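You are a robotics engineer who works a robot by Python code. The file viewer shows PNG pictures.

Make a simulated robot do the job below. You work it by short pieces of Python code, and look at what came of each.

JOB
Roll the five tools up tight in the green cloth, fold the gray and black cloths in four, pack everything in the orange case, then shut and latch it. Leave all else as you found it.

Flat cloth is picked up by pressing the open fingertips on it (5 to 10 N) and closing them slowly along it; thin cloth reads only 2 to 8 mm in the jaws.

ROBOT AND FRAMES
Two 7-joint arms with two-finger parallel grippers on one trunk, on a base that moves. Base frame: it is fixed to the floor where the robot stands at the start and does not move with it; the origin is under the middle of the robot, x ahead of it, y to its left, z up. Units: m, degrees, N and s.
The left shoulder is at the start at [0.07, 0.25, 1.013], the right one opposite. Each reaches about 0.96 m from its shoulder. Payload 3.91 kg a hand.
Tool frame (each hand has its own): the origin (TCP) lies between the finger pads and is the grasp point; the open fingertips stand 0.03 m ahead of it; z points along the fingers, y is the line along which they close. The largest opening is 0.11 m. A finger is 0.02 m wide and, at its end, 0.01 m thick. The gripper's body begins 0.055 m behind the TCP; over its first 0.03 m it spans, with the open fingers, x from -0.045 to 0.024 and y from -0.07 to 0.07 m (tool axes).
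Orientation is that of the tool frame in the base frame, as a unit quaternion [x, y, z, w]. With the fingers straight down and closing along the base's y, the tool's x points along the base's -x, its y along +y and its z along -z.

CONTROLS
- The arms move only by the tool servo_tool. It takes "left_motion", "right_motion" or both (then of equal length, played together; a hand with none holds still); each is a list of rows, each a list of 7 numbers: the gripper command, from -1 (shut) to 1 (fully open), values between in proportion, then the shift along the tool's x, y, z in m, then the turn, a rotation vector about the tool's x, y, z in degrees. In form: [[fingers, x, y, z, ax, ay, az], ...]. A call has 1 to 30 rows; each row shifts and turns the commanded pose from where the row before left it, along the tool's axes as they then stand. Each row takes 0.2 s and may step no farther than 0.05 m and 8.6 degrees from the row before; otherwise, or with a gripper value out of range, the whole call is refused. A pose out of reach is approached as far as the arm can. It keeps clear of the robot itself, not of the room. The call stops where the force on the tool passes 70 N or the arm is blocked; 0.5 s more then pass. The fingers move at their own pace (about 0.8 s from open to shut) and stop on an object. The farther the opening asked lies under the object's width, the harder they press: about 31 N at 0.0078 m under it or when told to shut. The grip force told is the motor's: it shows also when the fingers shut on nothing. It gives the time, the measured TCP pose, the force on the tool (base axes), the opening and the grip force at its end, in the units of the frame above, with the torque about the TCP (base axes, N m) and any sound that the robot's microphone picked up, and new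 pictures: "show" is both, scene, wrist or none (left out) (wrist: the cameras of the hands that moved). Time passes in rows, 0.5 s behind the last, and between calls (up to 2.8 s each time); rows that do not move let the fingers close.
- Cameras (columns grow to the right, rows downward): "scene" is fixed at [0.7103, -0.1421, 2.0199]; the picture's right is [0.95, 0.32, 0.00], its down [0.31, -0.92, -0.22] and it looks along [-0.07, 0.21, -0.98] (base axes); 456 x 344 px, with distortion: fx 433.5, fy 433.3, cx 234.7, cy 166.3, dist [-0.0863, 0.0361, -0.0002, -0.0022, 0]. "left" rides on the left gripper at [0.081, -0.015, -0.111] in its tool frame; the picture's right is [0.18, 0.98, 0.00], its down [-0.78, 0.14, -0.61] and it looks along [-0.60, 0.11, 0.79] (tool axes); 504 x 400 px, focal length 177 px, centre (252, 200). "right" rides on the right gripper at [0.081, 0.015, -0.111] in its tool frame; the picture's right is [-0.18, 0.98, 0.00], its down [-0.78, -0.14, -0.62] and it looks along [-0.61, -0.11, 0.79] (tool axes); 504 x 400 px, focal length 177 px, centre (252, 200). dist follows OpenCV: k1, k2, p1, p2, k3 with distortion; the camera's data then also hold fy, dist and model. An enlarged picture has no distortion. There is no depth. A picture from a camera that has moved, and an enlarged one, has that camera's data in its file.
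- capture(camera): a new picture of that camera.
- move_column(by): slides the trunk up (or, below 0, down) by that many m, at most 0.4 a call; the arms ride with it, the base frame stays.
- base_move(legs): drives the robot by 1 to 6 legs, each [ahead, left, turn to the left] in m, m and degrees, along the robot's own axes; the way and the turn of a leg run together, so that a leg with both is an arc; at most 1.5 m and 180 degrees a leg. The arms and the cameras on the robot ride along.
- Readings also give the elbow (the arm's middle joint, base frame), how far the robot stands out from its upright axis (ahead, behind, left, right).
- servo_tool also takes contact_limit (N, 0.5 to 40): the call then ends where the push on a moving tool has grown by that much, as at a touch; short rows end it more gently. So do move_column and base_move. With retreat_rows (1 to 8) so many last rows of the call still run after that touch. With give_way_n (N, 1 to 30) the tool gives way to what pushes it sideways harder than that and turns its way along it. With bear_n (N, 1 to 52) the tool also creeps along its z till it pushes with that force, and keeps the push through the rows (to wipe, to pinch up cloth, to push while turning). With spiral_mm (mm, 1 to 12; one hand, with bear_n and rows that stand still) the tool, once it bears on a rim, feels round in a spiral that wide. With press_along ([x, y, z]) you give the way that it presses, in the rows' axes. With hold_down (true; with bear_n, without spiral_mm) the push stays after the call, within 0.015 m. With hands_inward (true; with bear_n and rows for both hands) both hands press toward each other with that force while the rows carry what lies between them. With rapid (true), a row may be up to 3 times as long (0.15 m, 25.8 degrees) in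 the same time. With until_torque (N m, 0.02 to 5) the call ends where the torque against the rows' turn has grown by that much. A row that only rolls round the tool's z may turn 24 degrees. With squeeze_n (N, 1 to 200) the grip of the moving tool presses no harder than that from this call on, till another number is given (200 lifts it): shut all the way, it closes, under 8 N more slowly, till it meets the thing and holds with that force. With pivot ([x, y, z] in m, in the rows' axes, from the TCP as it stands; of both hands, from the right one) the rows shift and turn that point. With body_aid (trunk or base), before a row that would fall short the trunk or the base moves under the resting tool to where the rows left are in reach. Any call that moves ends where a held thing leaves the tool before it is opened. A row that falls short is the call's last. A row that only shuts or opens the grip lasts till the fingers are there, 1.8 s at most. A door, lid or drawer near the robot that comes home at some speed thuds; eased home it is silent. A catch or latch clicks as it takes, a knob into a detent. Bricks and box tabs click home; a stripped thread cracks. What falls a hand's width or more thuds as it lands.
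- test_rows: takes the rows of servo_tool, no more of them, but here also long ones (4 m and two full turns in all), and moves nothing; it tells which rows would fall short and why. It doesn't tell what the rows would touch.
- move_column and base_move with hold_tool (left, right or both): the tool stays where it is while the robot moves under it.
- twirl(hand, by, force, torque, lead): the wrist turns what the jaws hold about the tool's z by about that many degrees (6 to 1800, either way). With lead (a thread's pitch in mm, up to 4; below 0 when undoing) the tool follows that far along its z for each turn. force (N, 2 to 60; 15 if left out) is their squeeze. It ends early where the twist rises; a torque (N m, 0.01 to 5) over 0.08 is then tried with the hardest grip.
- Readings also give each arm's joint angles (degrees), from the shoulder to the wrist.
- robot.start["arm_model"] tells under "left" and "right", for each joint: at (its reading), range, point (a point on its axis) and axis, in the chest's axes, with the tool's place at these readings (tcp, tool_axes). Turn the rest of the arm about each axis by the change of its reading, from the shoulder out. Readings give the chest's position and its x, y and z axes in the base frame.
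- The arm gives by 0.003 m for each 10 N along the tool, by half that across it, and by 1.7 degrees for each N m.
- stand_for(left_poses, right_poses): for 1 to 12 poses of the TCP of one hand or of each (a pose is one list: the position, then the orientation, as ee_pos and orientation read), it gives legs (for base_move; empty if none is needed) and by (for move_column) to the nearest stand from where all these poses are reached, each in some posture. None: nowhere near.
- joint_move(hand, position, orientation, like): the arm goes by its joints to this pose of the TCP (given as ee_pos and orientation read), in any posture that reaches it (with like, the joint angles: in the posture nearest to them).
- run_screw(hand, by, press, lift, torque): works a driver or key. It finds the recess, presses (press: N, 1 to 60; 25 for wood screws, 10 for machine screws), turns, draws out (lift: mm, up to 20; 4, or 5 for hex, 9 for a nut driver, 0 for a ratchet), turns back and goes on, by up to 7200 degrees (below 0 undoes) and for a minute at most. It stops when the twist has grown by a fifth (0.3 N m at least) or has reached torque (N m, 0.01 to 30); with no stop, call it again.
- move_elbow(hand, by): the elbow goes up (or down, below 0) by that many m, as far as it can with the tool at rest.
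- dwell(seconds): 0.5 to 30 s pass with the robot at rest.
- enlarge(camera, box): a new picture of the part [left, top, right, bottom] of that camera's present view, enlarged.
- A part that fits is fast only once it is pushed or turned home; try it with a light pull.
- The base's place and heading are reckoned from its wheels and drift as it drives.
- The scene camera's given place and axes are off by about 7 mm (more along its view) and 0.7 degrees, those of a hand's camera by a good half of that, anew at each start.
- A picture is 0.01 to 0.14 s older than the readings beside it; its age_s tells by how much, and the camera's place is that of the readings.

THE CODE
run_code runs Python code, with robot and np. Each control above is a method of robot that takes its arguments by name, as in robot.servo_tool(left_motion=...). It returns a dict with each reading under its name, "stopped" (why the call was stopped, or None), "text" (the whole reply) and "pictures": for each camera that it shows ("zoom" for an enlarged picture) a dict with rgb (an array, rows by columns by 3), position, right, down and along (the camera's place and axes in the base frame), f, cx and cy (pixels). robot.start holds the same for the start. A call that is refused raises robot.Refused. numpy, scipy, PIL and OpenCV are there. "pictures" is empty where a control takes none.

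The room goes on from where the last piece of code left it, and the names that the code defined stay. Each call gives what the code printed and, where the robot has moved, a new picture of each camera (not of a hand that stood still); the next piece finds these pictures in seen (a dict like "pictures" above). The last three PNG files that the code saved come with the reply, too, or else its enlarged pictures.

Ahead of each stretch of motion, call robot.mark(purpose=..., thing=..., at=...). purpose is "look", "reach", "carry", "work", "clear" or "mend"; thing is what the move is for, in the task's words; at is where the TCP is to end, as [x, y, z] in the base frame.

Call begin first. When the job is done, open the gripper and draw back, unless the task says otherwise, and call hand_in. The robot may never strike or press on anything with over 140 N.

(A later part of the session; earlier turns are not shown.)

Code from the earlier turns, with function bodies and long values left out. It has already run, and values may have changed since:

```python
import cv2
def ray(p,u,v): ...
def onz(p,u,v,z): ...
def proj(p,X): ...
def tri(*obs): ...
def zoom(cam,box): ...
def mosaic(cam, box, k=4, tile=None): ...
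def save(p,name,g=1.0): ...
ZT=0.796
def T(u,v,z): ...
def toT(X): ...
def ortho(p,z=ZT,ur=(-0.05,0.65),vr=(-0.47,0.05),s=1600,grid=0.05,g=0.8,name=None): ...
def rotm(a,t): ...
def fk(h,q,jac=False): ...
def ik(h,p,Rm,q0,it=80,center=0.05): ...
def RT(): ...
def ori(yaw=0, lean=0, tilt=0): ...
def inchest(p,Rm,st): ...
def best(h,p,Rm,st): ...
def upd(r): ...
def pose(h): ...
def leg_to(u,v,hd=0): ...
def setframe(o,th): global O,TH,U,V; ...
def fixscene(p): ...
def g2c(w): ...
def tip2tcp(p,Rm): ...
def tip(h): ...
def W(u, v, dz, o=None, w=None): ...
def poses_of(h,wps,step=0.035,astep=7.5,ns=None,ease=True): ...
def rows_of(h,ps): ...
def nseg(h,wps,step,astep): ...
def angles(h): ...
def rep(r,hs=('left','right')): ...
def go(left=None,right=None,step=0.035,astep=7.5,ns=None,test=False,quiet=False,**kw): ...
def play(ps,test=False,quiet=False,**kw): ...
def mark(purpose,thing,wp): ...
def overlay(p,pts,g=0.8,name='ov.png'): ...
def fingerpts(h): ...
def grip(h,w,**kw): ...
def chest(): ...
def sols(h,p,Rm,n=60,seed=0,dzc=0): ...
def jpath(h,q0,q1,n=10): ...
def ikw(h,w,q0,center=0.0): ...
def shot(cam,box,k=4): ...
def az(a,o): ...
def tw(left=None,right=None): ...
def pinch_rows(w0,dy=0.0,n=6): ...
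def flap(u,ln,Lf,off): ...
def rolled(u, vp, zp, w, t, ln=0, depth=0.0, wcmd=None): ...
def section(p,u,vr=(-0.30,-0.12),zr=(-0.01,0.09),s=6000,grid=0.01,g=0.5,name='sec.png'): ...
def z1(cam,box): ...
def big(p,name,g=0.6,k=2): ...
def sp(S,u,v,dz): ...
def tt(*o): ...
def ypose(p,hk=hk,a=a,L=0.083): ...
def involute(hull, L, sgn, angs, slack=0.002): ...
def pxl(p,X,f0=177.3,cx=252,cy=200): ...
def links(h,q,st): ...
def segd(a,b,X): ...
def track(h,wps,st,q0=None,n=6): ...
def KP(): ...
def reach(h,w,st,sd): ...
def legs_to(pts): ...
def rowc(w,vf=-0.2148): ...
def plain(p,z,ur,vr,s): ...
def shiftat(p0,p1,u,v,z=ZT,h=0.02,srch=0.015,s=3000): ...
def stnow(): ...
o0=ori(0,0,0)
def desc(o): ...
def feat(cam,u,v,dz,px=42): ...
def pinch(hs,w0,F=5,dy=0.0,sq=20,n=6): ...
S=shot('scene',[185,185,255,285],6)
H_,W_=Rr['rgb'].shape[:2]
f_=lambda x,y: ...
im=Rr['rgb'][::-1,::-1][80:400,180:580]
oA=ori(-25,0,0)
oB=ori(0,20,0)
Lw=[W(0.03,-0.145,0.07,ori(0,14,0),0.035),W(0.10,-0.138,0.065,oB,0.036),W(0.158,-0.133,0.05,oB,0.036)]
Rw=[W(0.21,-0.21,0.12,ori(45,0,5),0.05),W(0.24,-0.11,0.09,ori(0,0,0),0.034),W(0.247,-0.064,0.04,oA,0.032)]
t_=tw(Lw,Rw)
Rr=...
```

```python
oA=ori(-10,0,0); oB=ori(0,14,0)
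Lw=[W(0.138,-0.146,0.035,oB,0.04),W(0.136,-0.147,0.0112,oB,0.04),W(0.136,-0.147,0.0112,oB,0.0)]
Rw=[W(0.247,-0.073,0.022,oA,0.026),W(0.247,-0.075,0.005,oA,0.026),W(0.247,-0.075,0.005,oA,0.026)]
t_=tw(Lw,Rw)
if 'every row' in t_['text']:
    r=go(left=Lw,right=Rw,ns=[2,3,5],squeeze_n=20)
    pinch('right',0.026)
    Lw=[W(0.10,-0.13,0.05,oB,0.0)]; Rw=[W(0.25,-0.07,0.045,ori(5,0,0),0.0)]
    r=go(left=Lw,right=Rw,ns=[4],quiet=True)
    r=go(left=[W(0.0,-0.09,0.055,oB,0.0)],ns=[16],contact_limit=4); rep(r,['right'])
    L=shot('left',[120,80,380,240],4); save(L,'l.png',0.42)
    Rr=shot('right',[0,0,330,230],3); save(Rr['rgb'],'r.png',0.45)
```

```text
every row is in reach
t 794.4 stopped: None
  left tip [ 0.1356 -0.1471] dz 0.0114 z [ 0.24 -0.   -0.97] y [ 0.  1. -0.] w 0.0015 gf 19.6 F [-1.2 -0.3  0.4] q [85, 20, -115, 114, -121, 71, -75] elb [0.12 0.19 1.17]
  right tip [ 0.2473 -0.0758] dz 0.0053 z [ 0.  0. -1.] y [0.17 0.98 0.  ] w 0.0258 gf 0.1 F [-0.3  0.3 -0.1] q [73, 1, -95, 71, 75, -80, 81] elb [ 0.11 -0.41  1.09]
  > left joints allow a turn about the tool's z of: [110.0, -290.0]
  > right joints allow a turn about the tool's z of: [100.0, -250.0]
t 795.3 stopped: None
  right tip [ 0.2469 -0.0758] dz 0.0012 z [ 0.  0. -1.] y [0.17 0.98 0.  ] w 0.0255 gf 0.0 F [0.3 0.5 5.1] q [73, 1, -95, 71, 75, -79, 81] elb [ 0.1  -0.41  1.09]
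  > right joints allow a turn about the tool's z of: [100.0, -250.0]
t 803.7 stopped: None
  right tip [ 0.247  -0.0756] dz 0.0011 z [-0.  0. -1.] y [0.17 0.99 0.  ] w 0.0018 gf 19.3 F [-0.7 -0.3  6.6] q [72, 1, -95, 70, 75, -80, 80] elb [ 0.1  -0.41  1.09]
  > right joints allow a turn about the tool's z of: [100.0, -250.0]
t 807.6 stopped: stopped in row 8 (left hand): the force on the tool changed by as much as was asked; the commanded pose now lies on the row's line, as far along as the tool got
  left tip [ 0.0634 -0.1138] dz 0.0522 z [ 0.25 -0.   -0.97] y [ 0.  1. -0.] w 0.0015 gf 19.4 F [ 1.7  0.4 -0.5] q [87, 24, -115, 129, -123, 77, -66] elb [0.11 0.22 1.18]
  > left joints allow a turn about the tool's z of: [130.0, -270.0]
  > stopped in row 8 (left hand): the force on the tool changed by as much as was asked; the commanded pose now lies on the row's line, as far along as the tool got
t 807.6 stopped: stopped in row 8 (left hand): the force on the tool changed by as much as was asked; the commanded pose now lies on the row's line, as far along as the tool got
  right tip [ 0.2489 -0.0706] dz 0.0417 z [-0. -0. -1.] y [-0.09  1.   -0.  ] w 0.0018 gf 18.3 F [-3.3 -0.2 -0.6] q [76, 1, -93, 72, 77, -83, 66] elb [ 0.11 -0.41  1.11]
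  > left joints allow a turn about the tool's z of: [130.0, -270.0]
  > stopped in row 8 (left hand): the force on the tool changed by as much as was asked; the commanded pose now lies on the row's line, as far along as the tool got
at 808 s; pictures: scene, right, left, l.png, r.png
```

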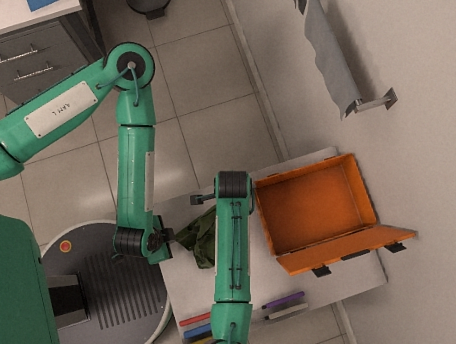

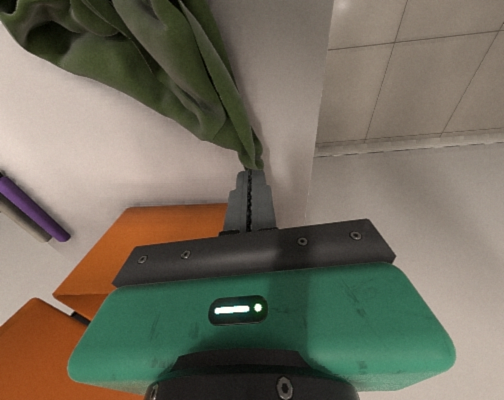

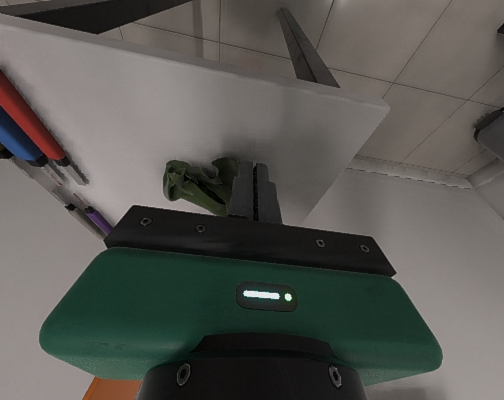

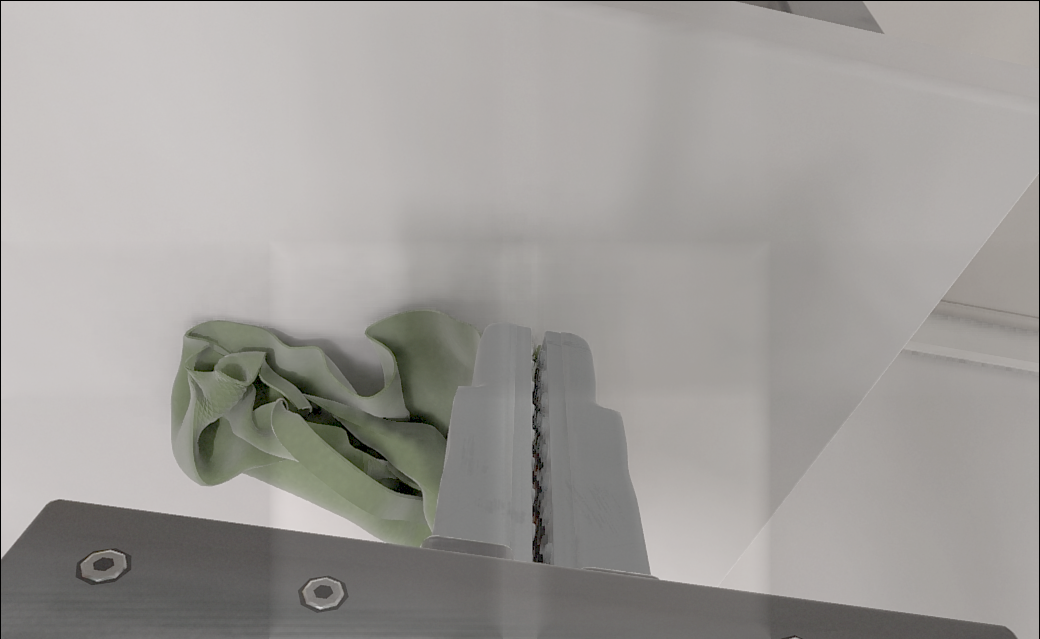

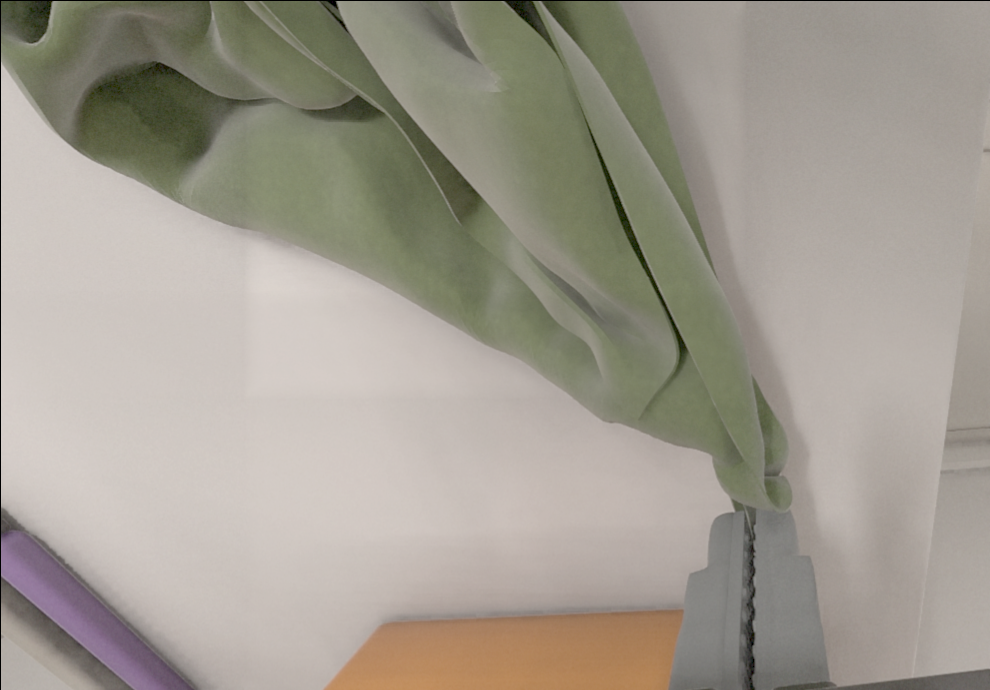

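```python
Lw=[W(0.062,-0.06,0.04,oB,0.0),W(0.06,-0.025,0.016,oB,0.0),W(0.06,-0.025,0.016,oB,0.03),W(0.05,-0.05,0.07,oB,0.035),W(0.08,-0.17,0.085,ori(0,22,0),0.07)]
Rw=[W(0.246,-0.045,0.03,o0,0.0),W(0.246,-0.025,0.008,o0,0.0),W(0.246,-0.025,0.008,o0,0.03),W(0.245,-0.06,0.08,o0,0.04),W(0.235,-0.33,0.13,ori(40,0,10),0.06)]
t_=tw(Lw,Rw)
if 'every row' in t_['text']:
    mark('mend','green cloth',Rw[1])
    r=go(left=Lw,right=Rw,ns=[3,3,2,3,9])
    S=shot('scene',[175,175,255,275],6); ortho(S,z=ZT+0.01,ur=(0.04,0.28),vr=(-0.23,0.01),s=5000,grid=0.02,g=0.42,name='s.png')
    L=shot('left',[200,120,360,240],6); save(L['rgb'][::-1,::-1].copy(),'l.png',0.42)
    Rr=shot('right',[230,40,400,200],6); save(Rr['rgb'][::-1,::-1].copy(),'r.png',0.42)
```

```text
every row is in reach
t 812.9 stopped: None
  left tip [ 0.0794 -0.1721] dz 0.0847 z [ 0.37  0.01 -0.93] y [-0.    1.    0.01] w 0.0696 gf 0.0 F [-1.  -0.2 -0.2] q [89, 14, -111, 126, -124, 84, -61] elb [0.13 0.16 1.2 ]
  right tip [ 0.2351 -0.3303] dz 0.1299 z [ 0.    0.18 -0.98] y [-0.65  0.75  0.13] w 0.06 gf 0.1 F [-0.8  0.2 -0.3] q [79, 42, -86, 102, 86, -80, 18] elb [ 0.02 -0.68  1.16]
  > left joints allow a turn about the tool's z of: [140.0, -260.0]
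  > right joints allow a turn about the tool's z of: [150.0, -190.0]
at 813 s; pictures: scene, right, left, s.png, l.png, r.png
```

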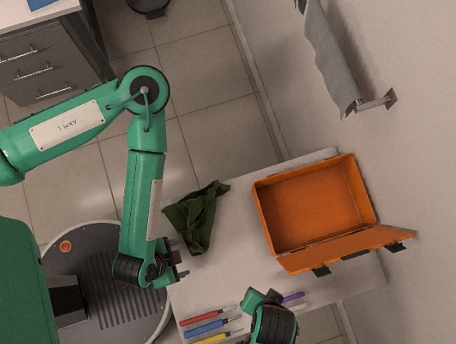

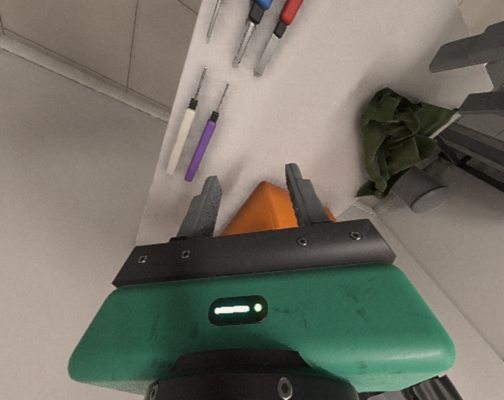

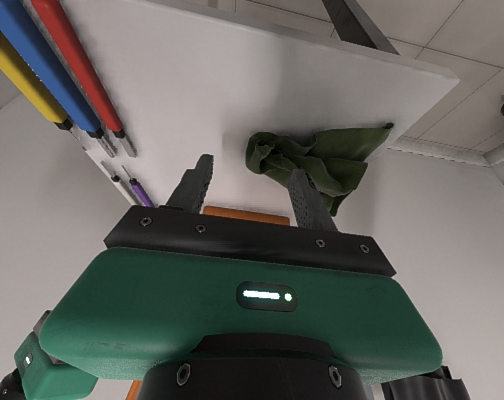

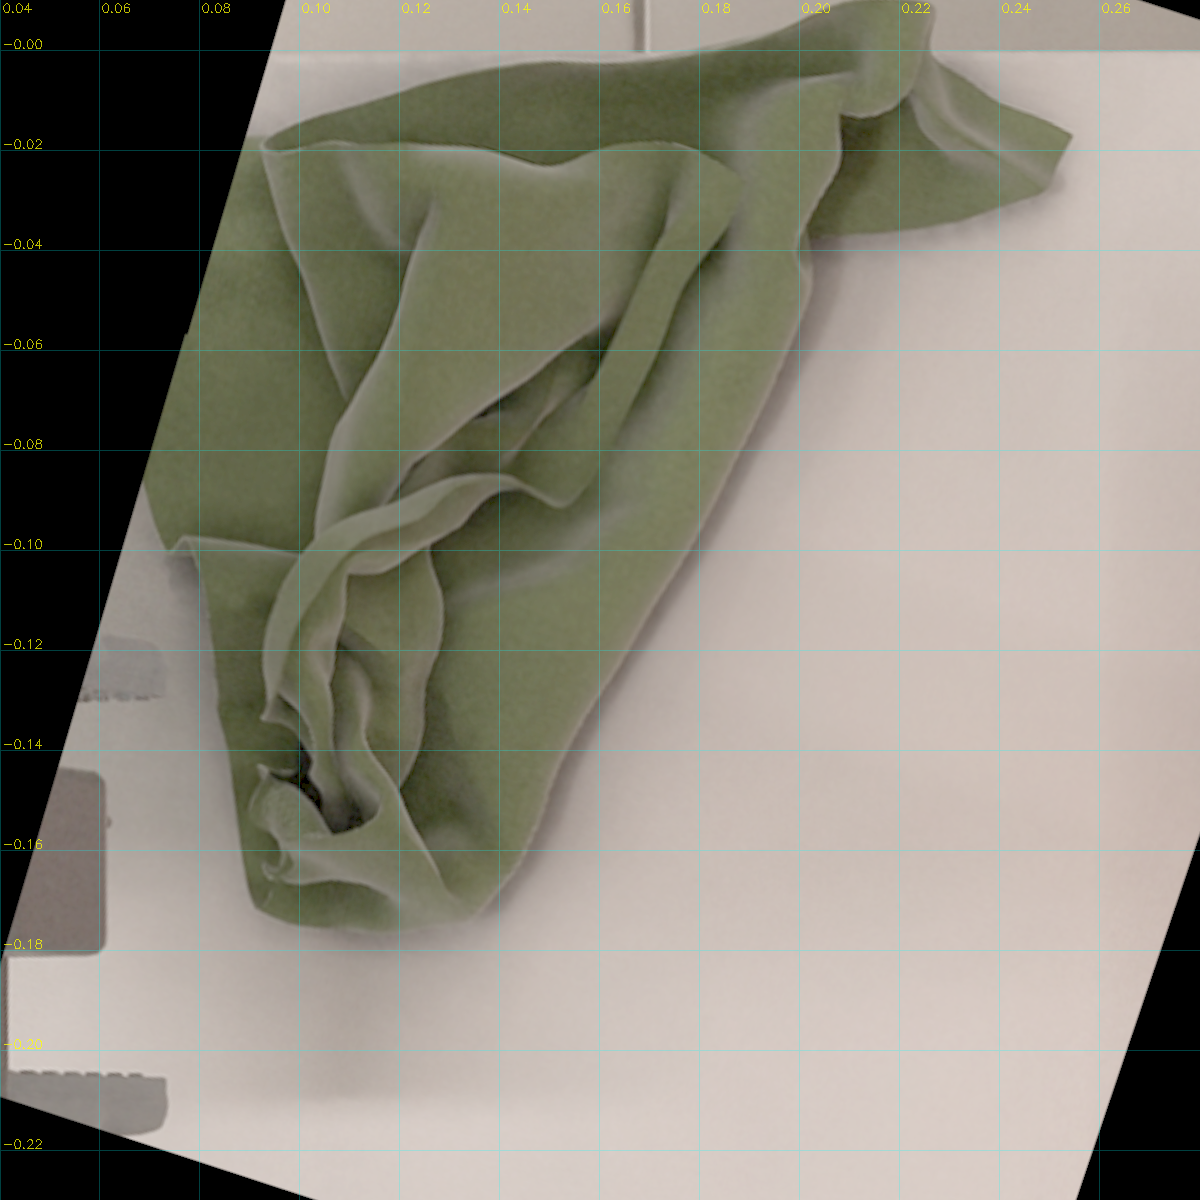

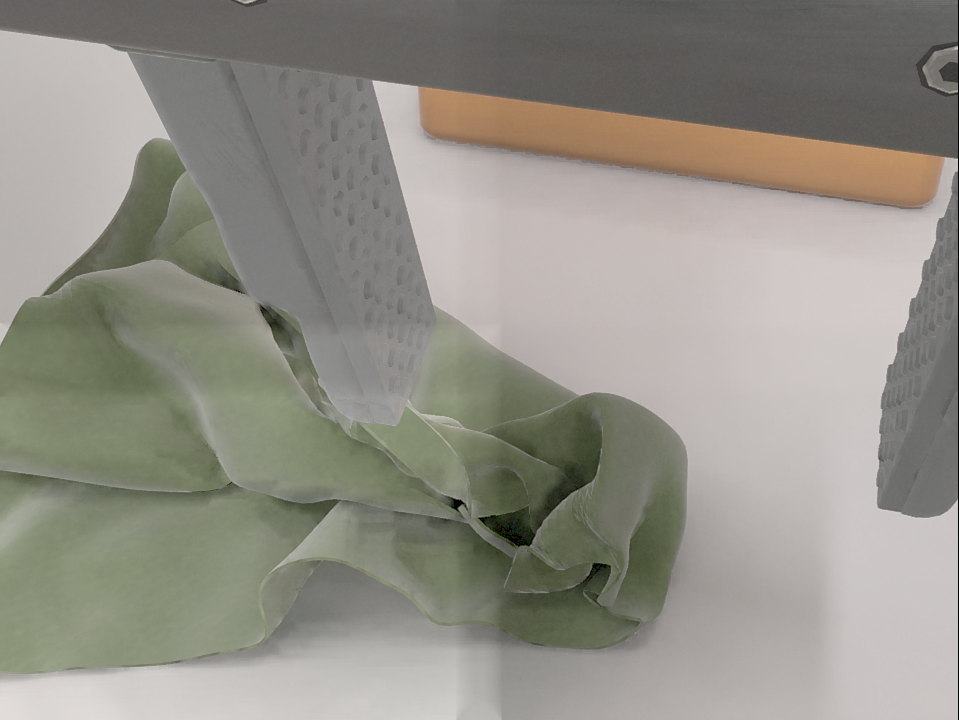

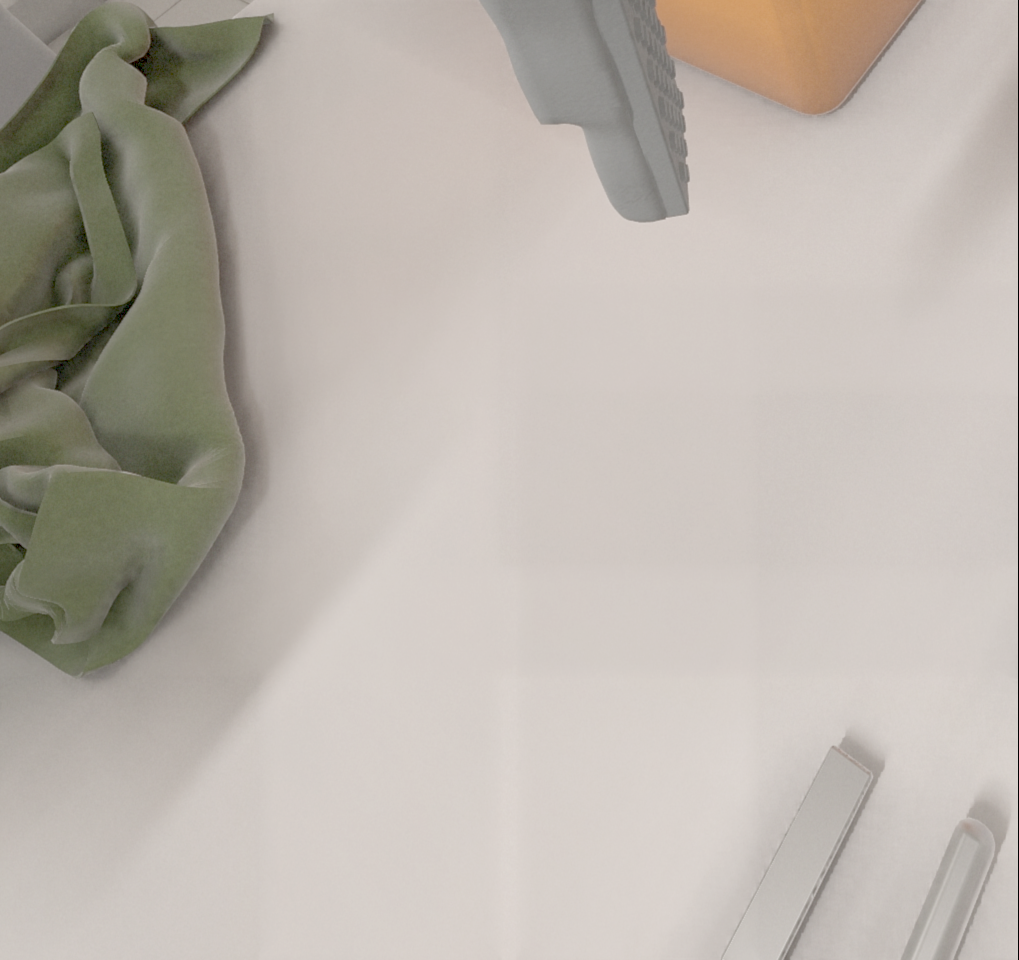

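```python
oB=ori(0,16,0); oA=ori(-15,0,0)
Lw=[W(0.10,-0.10,0.075,ori(0,18,0),0.04),W(0.112,-0.05,0.06,oB,0.026),W(0.116,-0.04,0.045,oB,0.026)]
Rw=[W(0.24,-0.20,0.11,ori(20,0,5),0.05),W(0.247,-0.07,0.08,ori(-5,0,0),0.042),W(0.247,-0.022,0.035,oA,0.042)]
t_=tw(Lw,Rw)
if 'every row' in t_['text']:
    mark('mend','green cloth',Lw[-1])
    r=go(left=Lw,right=Rw,ns=[4,4,3])
    L=z1('left',[180,90,330,210]); Rr=z1('right',[180,90,330,210])
    a=ortho(L,z=ZT+0.013,ur=(0.07,0.17),vr=(-0.09,0.0),s=6500,grid=0.01,g=0.42)
    b=ortho(Rr,z=ZT+0.003,ur=(0.19,0.29),vr=(-0.07,0.02),s=6500,grid=0.01,g=0.45)
    save(np.hstack([a[:580,:650],b[:580,:650]]),'a.png'); save(cv2.resize(L['rgb'],None,fx=2,fy=2,interpolation=cv2.INTER_CUBIC),'l.png',0.42)
```

```text
every row is in reach
t 816.2 stopped: None
  left tip [ 0.1152 -0.0387] dz 0.0442 z [ 0.28 -0.01 -0.96] y [ 0.    1.   -0.01] w 0.0276 gf 0.1 F [-1.1 -0.3 -0.3] q [90, 37, -119, 128, -127, 70, -77] elb [0.07 0.3  1.2 ]
  right tip [ 0.2474 -0.0211] dz 0.0337 z [-0.   -0.01 -1.  ] y [ 0.26  0.97 -0.01] w 0.042 gf 0.1 F [-0.3  0.2 -0.3] q [74, -6, -93, 64, 76, -83, 86] elb [ 0.1  -0.36  1.1 ]
  > left joints allow a turn about the tool's z of: [110.0, -300.0]
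  > right joints allow a turn about the tool's z of: [90.0, -250.0]
at 816 s; pictures: scene, right, left, a.png, l.png
```

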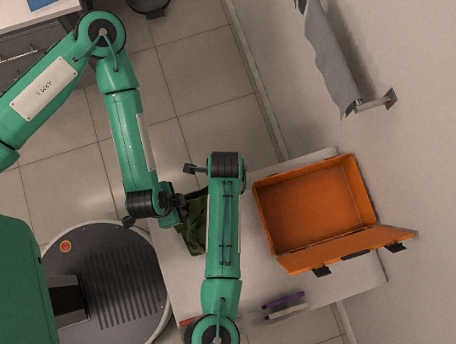

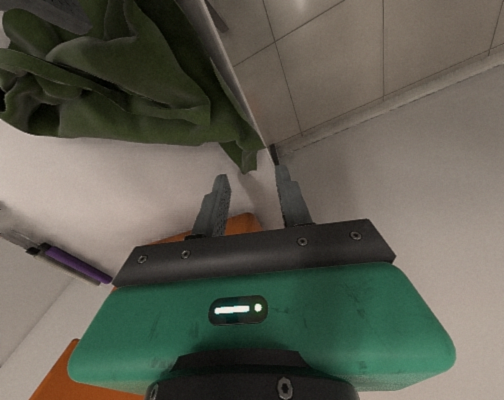

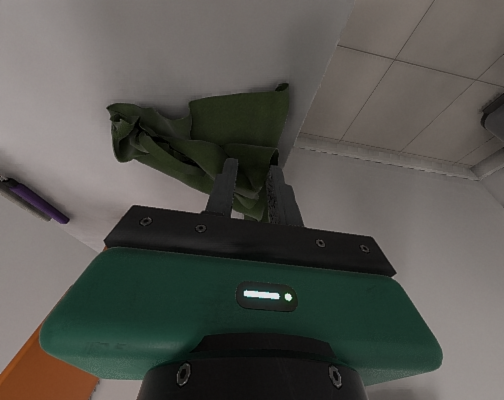

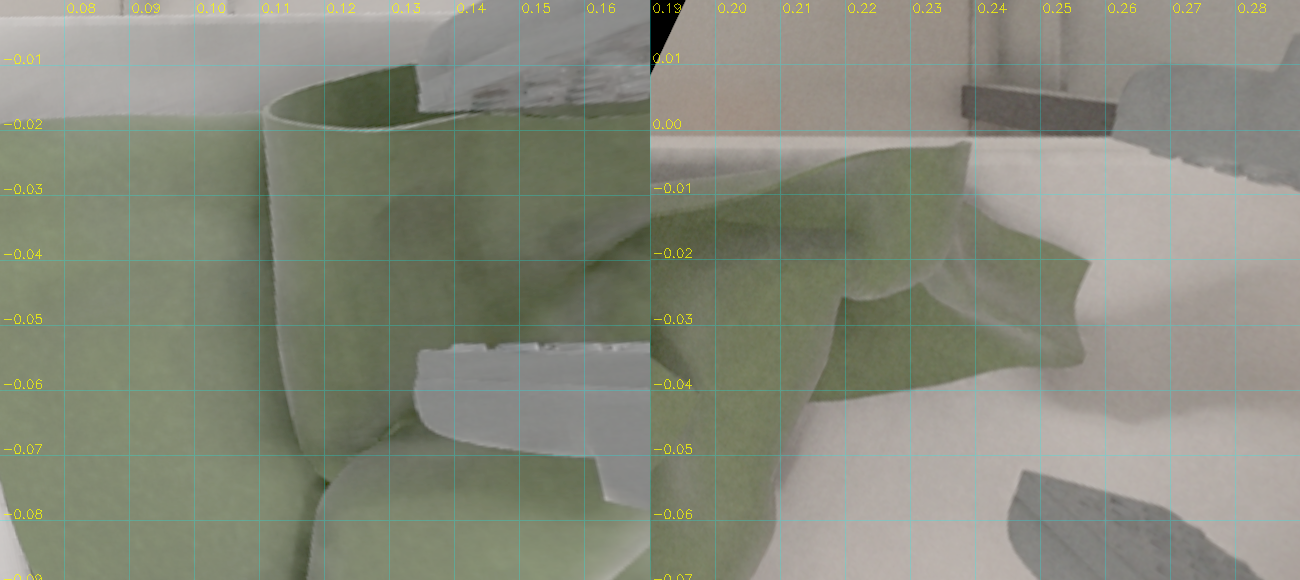

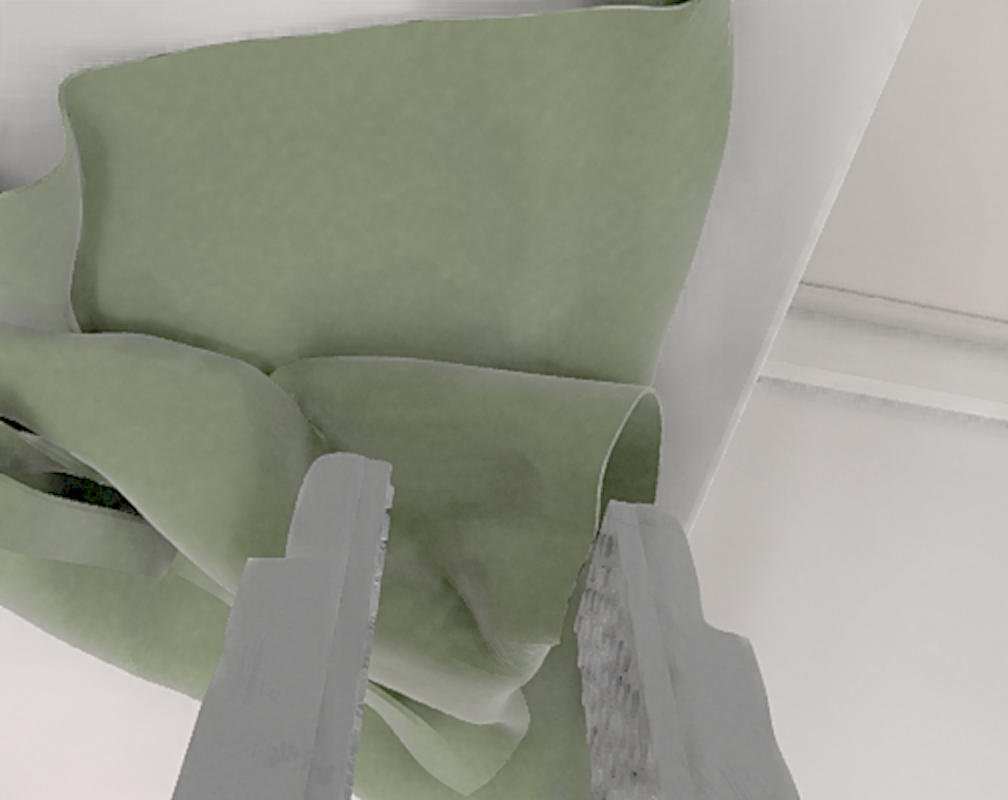

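```python
Rr=shot('right',[60,0,300,190],6); save(Rr,'r.png',0.42)
L=shot('left',[100,70,310,225],6); save(L,'l.png',0.38)
```

```text
at 816 s; pictures: r.png, l.png
```

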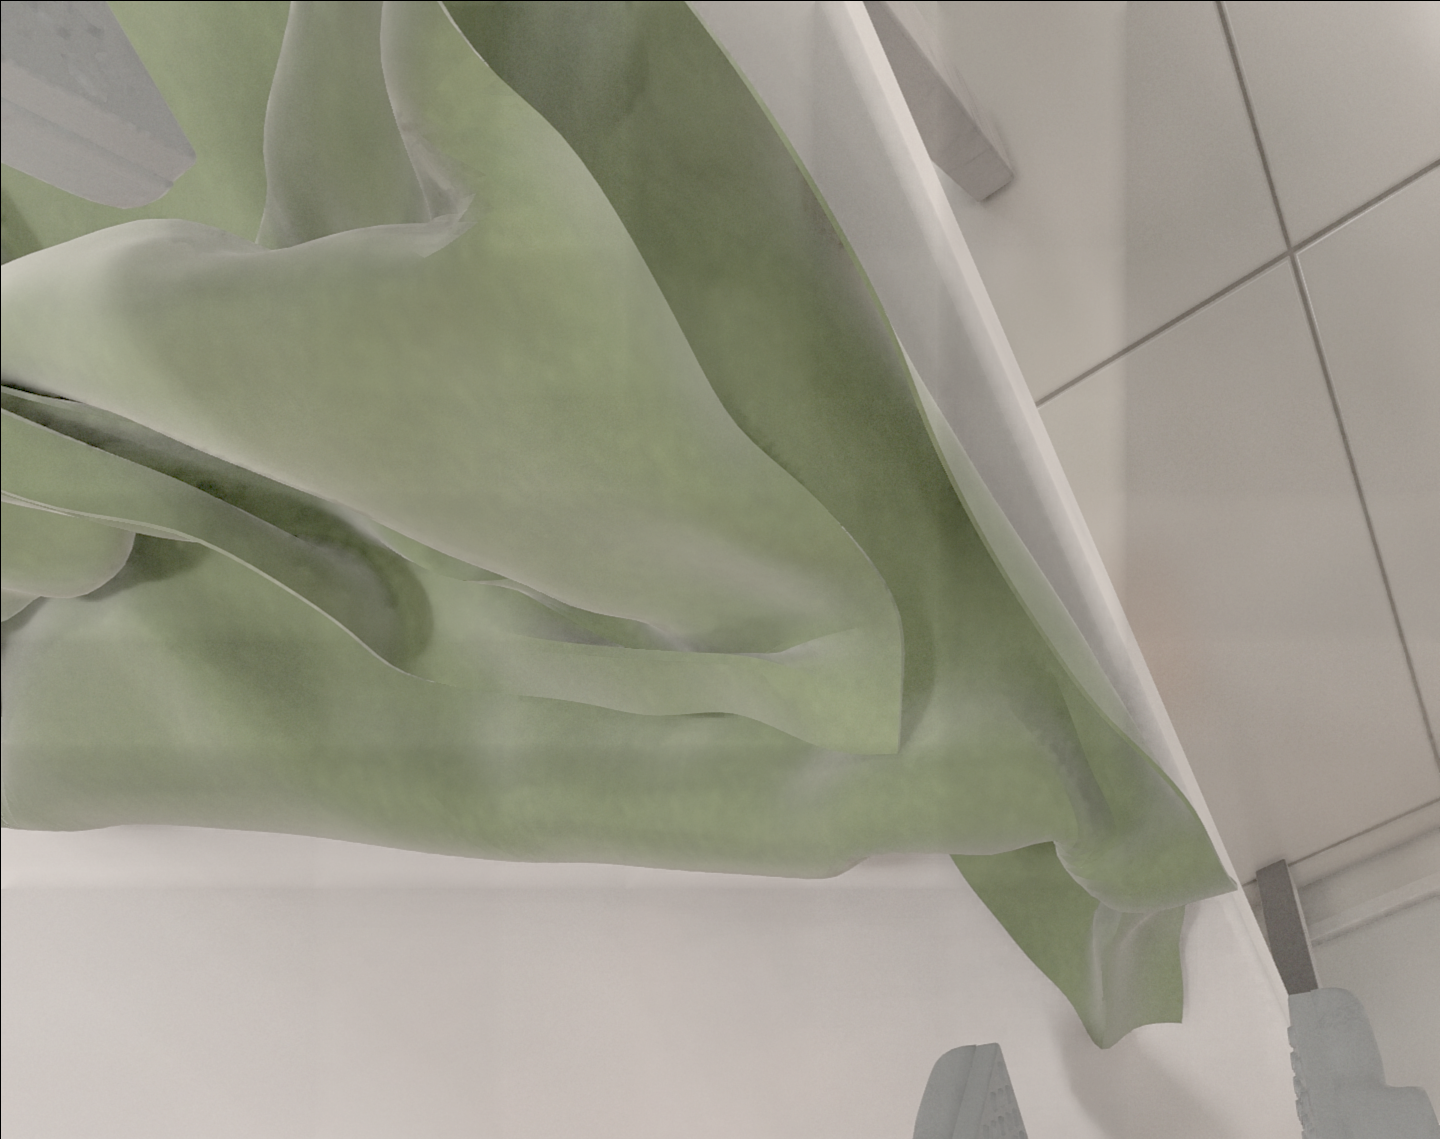

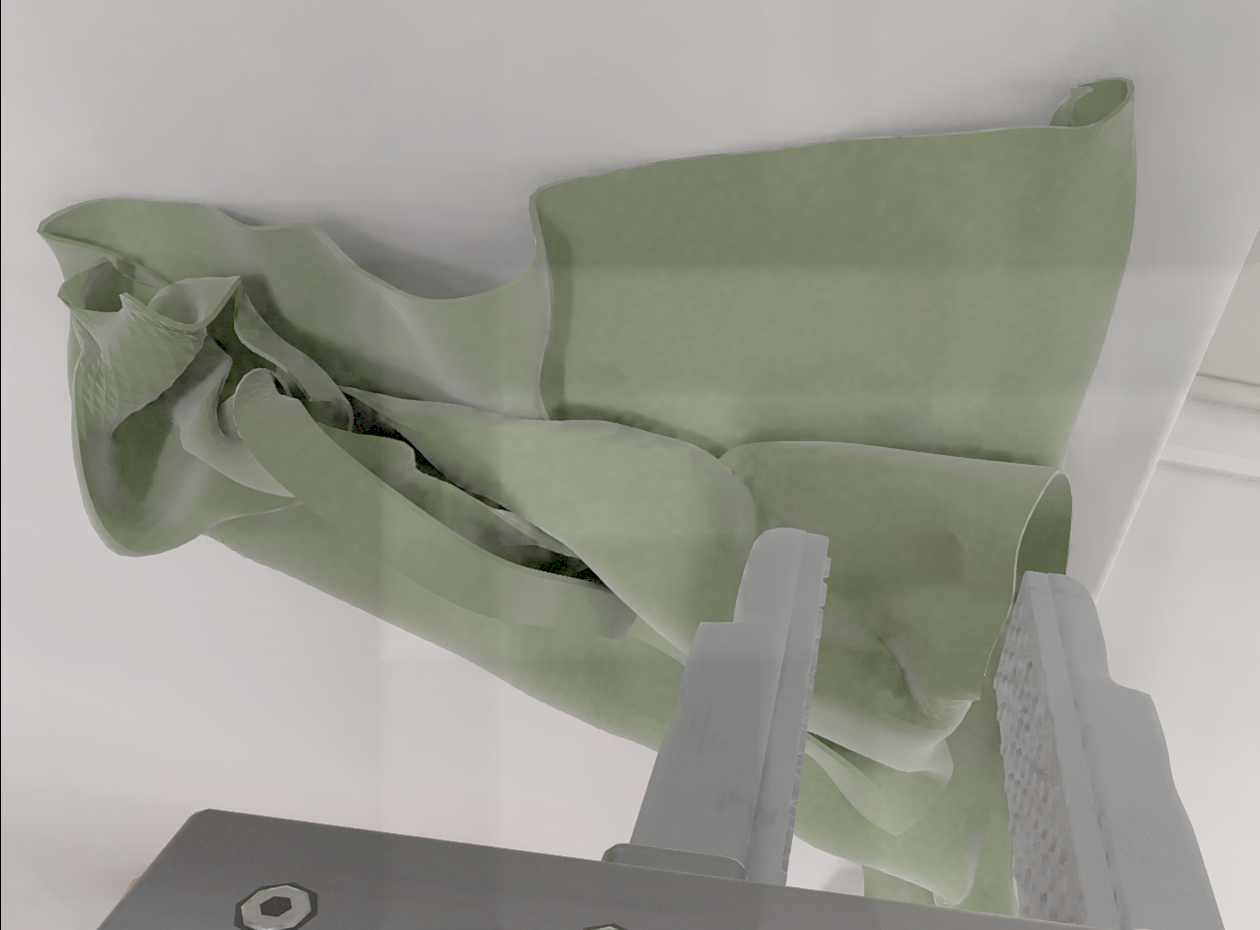

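```python
oK=ori(0,20,0)
Lw=[W(0.115,-0.10,0.065,ori(0,18,0),0.04),W(0.14,-0.155,0.055,oK,0.05),W(0.14,-0.155,0.055,oK,0.05)]
Rw=[W(0.25,-0.026,0.018,oA,0.04),W(0.2485,-0.027,0.002,oA,0.04),W(0.2485,-0.027,0.002,oA,0.0)]
t_=tw(Lw,Rw)
if 'every row' in t_['text']:
    mark('mend','green cloth',Lw[-1])
    r=go(left=Lw,right=Rw,ns=[3,3,5],squeeze_n=200)
    L=shot('left',[205,75,325,170],6); save(cv2.resize(L['rgb'],None,fx=2,fy=2,interpolation=cv2.INTER_CUBIC),'l.png',0.38)
```

```text
every row is in reach
t 819.5 stopped: None
  left tip [ 0.1402 -0.155 ] dz 0.0551 z [ 0.34  0.   -0.94] y [-0.  1.  0.] w 0.0495 gf 0.2 F [-1.1 -0.3 -0.2] q [88, 18, -113, 118, -124, 76, -71] elb [0.12 0.18 1.19]
  right tip [ 0.2487 -0.0271] dz 0.0025 z [ 0. -0. -1.] y [ 0.26  0.97 -0.  ] w 0.0021 gf 19.0 F [ 0.   0.6 -0.4] q [72, -6, -94, 63, 74, -80, 85] elb [ 0.1  -0.36  1.09]
  > left joints allow a turn about the tool's z of: [120.0, -110.0]
  > right joints allow a turn about the tool's z of: [90.0, -250.0]
at 820 s; pictures: scene, right, left, l.png
```

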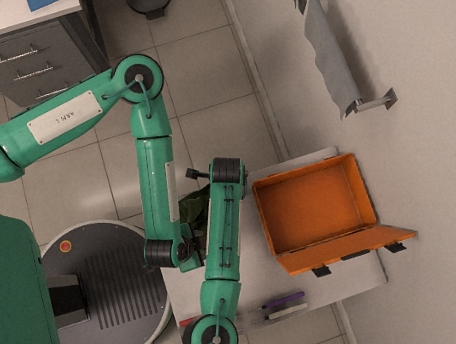

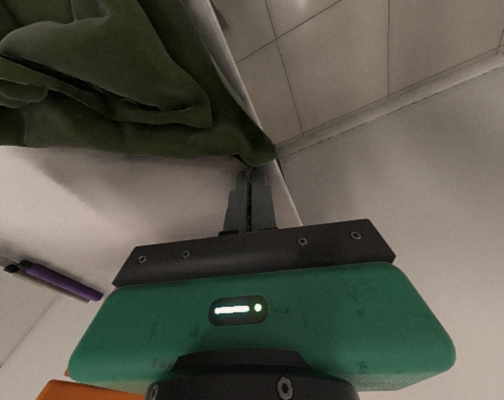

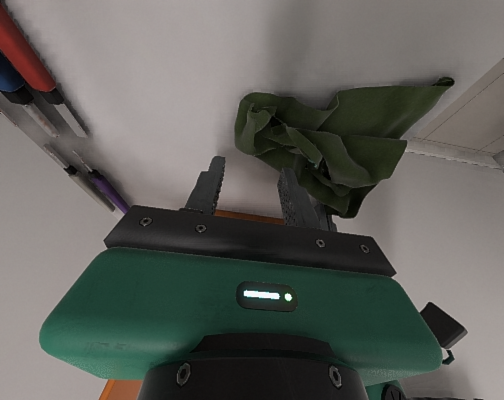

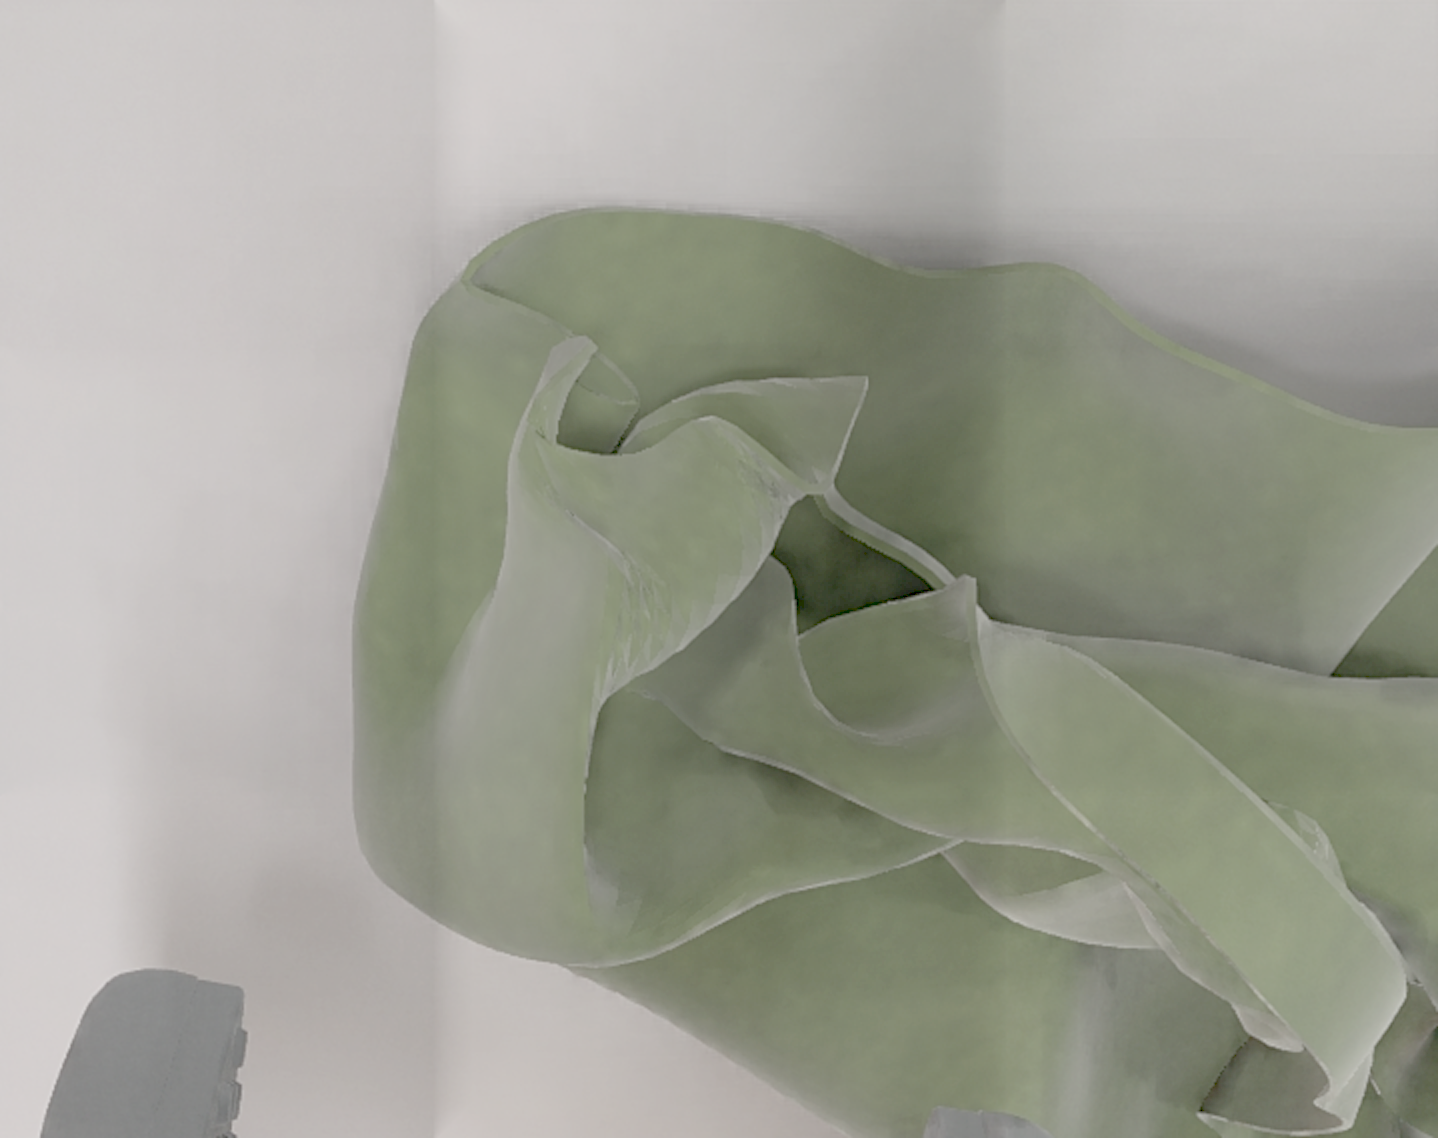

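```python
for nm_,(x,y),(u_,v_) in (('pt',(970,578),(0.0925,-0.1335)),('pt2',(865,378),(0.092,-0.143)),('edge',(465,280),(0.091,-0.171))):
    o_,d_=ray(L,x/2,y/2)
    for z_ in (0.01,0.02,0.03,0.04):
        X=o_+d_*(ZT+z_-o_[2])/d_[2]; print(nm_,z_,toT(X)[:2].round(4),end=' | ')
    print(u_,v_)
```

```text
pt 0.01 [ 0.1179 -0.1298] | pt 0.02 [ 0.1111 -0.1325] | pt 0.03 [ 0.1043 -0.1353] | pt 0.04 [ 0.0975 -0.1381] | 0.0925 -0.1335
pt2 0.01 [ 0.1034 -0.1427] | pt2 0.02 [ 0.0976 -0.1446] | pt2 0.03 [ 0.0918 -0.1465] | pt2 0.04 [ 0.086  -0.1484] | 0.092 -0.143
edge 0.01 [ 0.1021 -0.1725] | edge 0.02 [ 0.0964 -0.1724] | edge 0.03 [ 0.0907 -0.1723] | edge 0.04 [ 0.0849 -0.1722] | 0.091 -0.171
at 820 s; pictures: none, as the robot has not moved
```

```python
oK=ori(0,10,0)
Lw=[W(0.10,-0.139,0.045,oK,0.032),W(0.099,-0.139,0.0165,oK,0.032),W(0.099,-0.139,0.0165,oK,0.0)]
r=go(left=Lw,ns=[3,3,4],squeeze_n=25)
Lw=[W(0.085,-0.16,0.06,ori(10,10,0),0.0),W(0.01,-0.28,0.06,ori(30,10,0),0.0)]
Rw=[W(0.25,-0.025,0.03,ori(5,0,0),0.0),W(0.25,-0.015,0.04,ori(30,0,0),0.0)]
t_=tw(Lw,Rw)
if 'every row' in t_['text']:
    r=go(left=Lw,right=Rw,ns=[4,20],contact_limit=6)
    print('dist',np.linalg.norm(tip('left')-tip('right')))
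    L=shot('left',[150,80,400,240],4); save(L,'l.png',0.42)
    Rr=shot('right',[0,0,330,230],3); save(Rr['rgb'],'r.png',0.45)
```

```text
t 822.5 stopped: None
  left tip [ 0.0996 -0.1383] dz 0.0159 z [ 0.17  0.   -0.98] y [0.   1.   0.01] w 0.0027 gf 17.0 F [-1.  -0.4  0.1] q [84, 21, -114, 118, -119, 72, -74] elb [0.11 0.2  1.17]
  > left joints allow a turn about the tool's z of: [110.0, -290.0]
every row is in reach
t 830.3 stopped: stopped in row 22 (left hand): the force on the tool changed by as much as was asked; the commanded pose now lies on the row's line, as far along as the tool got
  left tip [ 0.0239 -0.2597] dz 0.0615 z [ 0.19  0.   -0.98] y [-0.45  0.89 -0.08] w 0.0024 gf 30.4 F [ 1.9  2.7 -0.5] q [80, 2, -105, 116, -115, 86, -35] elb [0.13 0.07 1.14]
  right tip [ 0.2493 -0.0183] dz 0.0387 z [-0.01 -0.   -1.  ] y [-0.44  0.9   0.  ] w 0.0018 gf 18.5 F [-3.7 -3.   0.2] q [76, -7, -94, 63, 78, -82, 44] elb [ 0.11 -0.36  1.11]
  > left joints allow a turn about the tool's z of: [140.0, -230.0]
  > right joints allow a turn about the tool's z of: [130.0, -210.0]
  > stopped in row 22 (left hand): the force on the tool changed by as much as was asked; the commanded pose now lies on the row's line, as far along as the tool got
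dist 0.3310573364237681
at 830 s; pictures: scene, right, left, l.png, r.png
```

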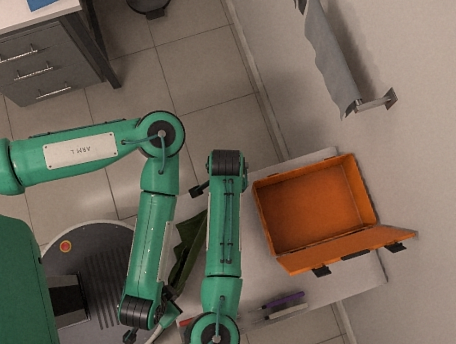

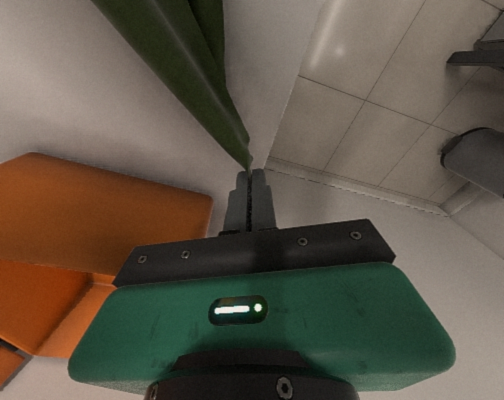

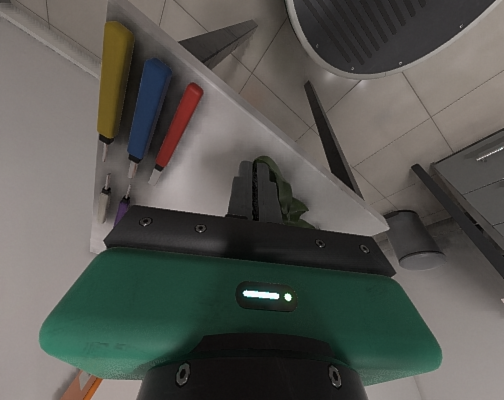

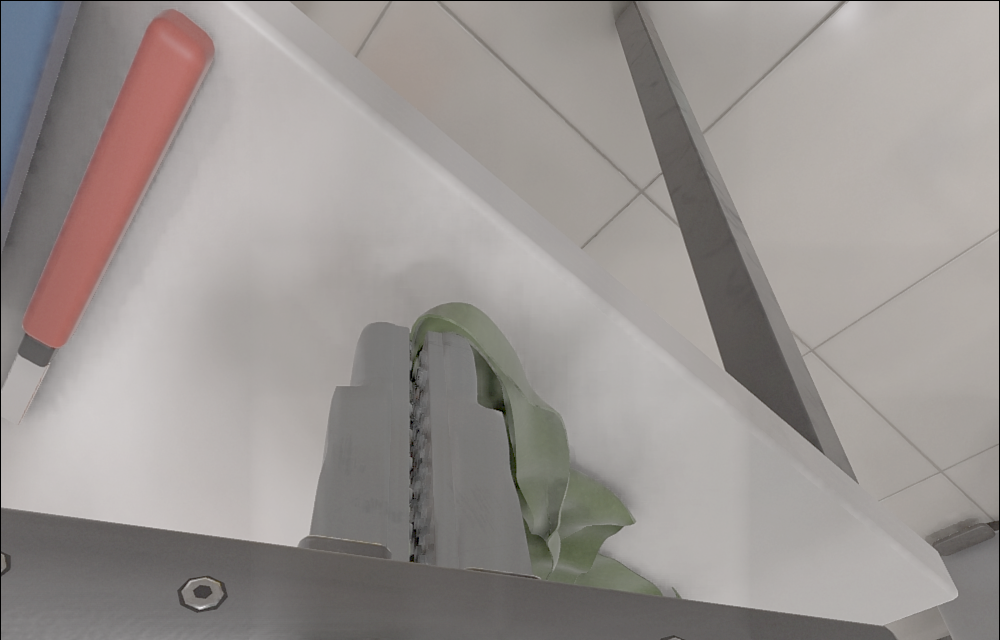

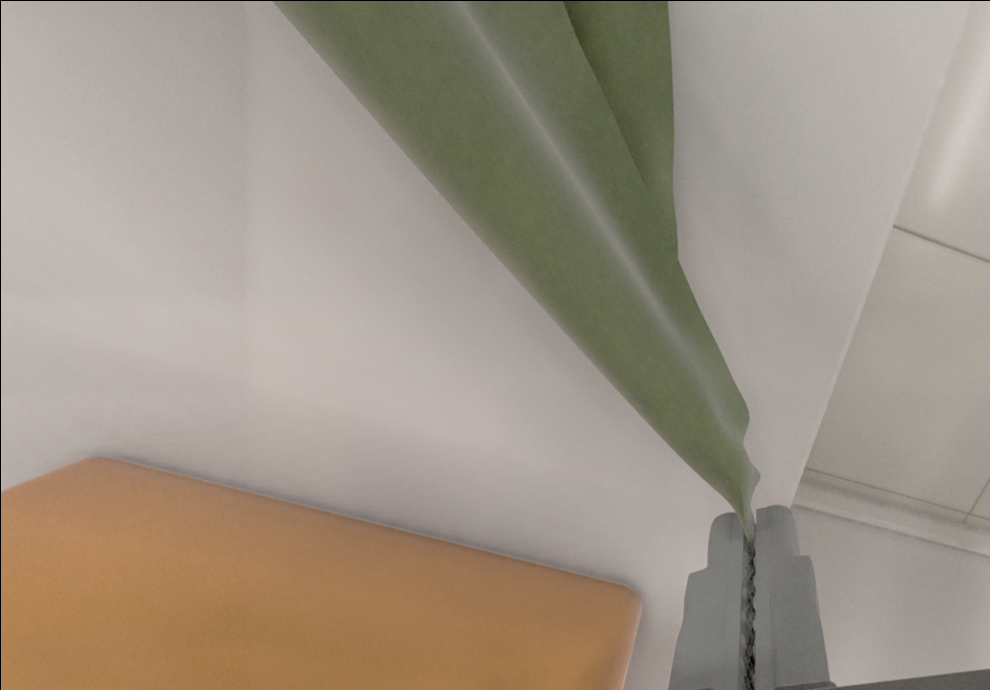

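```python
Lw=[W(0.05,-0.28,0.035,ori(33,10,0),0.0),W(0.056,-0.284,0.016,ori(35,10,0),0.0),W(0.056,-0.284,0.016,ori(35,10,0),0.03),W(0.04,-0.28,0.07,ori(25,10,0),0.04),W(-0.02,-0.12,0.09,ori(0,10,0),0.04)]
Rw=[W(0.25,-0.02,0.02,ori(32,0,0),0.0),W(0.25,-0.021,0.006,ori(35,0,0),0.0),W(0.25,-0.021,0.006,ori(35,0,0),0.03),W(0.245,-0.05,0.08,ori(30,0,0),0.04),W(0.24,-0.34,0.13,ori(20,0,12),0.04)]
t_=tw(Lw,Rw)
if 'every row' in t_['text']:
    mark('mend','green cloth',Lw[1])
    r=go(left=Lw,right=Rw,ns=[2,2,2,3,9])
    S=shot('scene',[160,175,255,305],6); ortho(S,z=ZT+0.01,ur=(0.0,0.29),vr=(-0.32,0.01),s=4200,grid=0.02,g=0.42,name='s.png')
    Rr=shot('right',[250,0,450,180],5); save(Rr['rgb'][::-1,::-1].copy(),'r.png',0.42)
```

```text
every row is in reach
t 835.1 stopped: None
  left tip [-0.0207 -0.1213] dz 0.0890 z [ 0.16 -0.01 -0.99] y [ 0.    1.   -0.01] w 0.0405 gf 0.1 F [-1.  -0.7 -0.4] q [87, 20, -111, 139, -117, 83, -56] elb [0.12 0.2  1.19]
  right tip [ 0.2394 -0.34  ] dz 0.1270 z [ 0.01  0.22 -0.98] y [-0.34  0.92  0.2 ] w 0.0399 gf 0.1 F [-0.3  0.7 -0.5] q [78, 44, -84, 102, 87, -78, 36] elb [ 0.01 -0.68  1.15]
  > left joints allow a turn about the tool's z of: [150.0, -250.0]
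  > right joints allow a turn about the tool's z of: [130.0, -200.0]
at 835 s; pictures: scene, right, left, s.png, r.png
```

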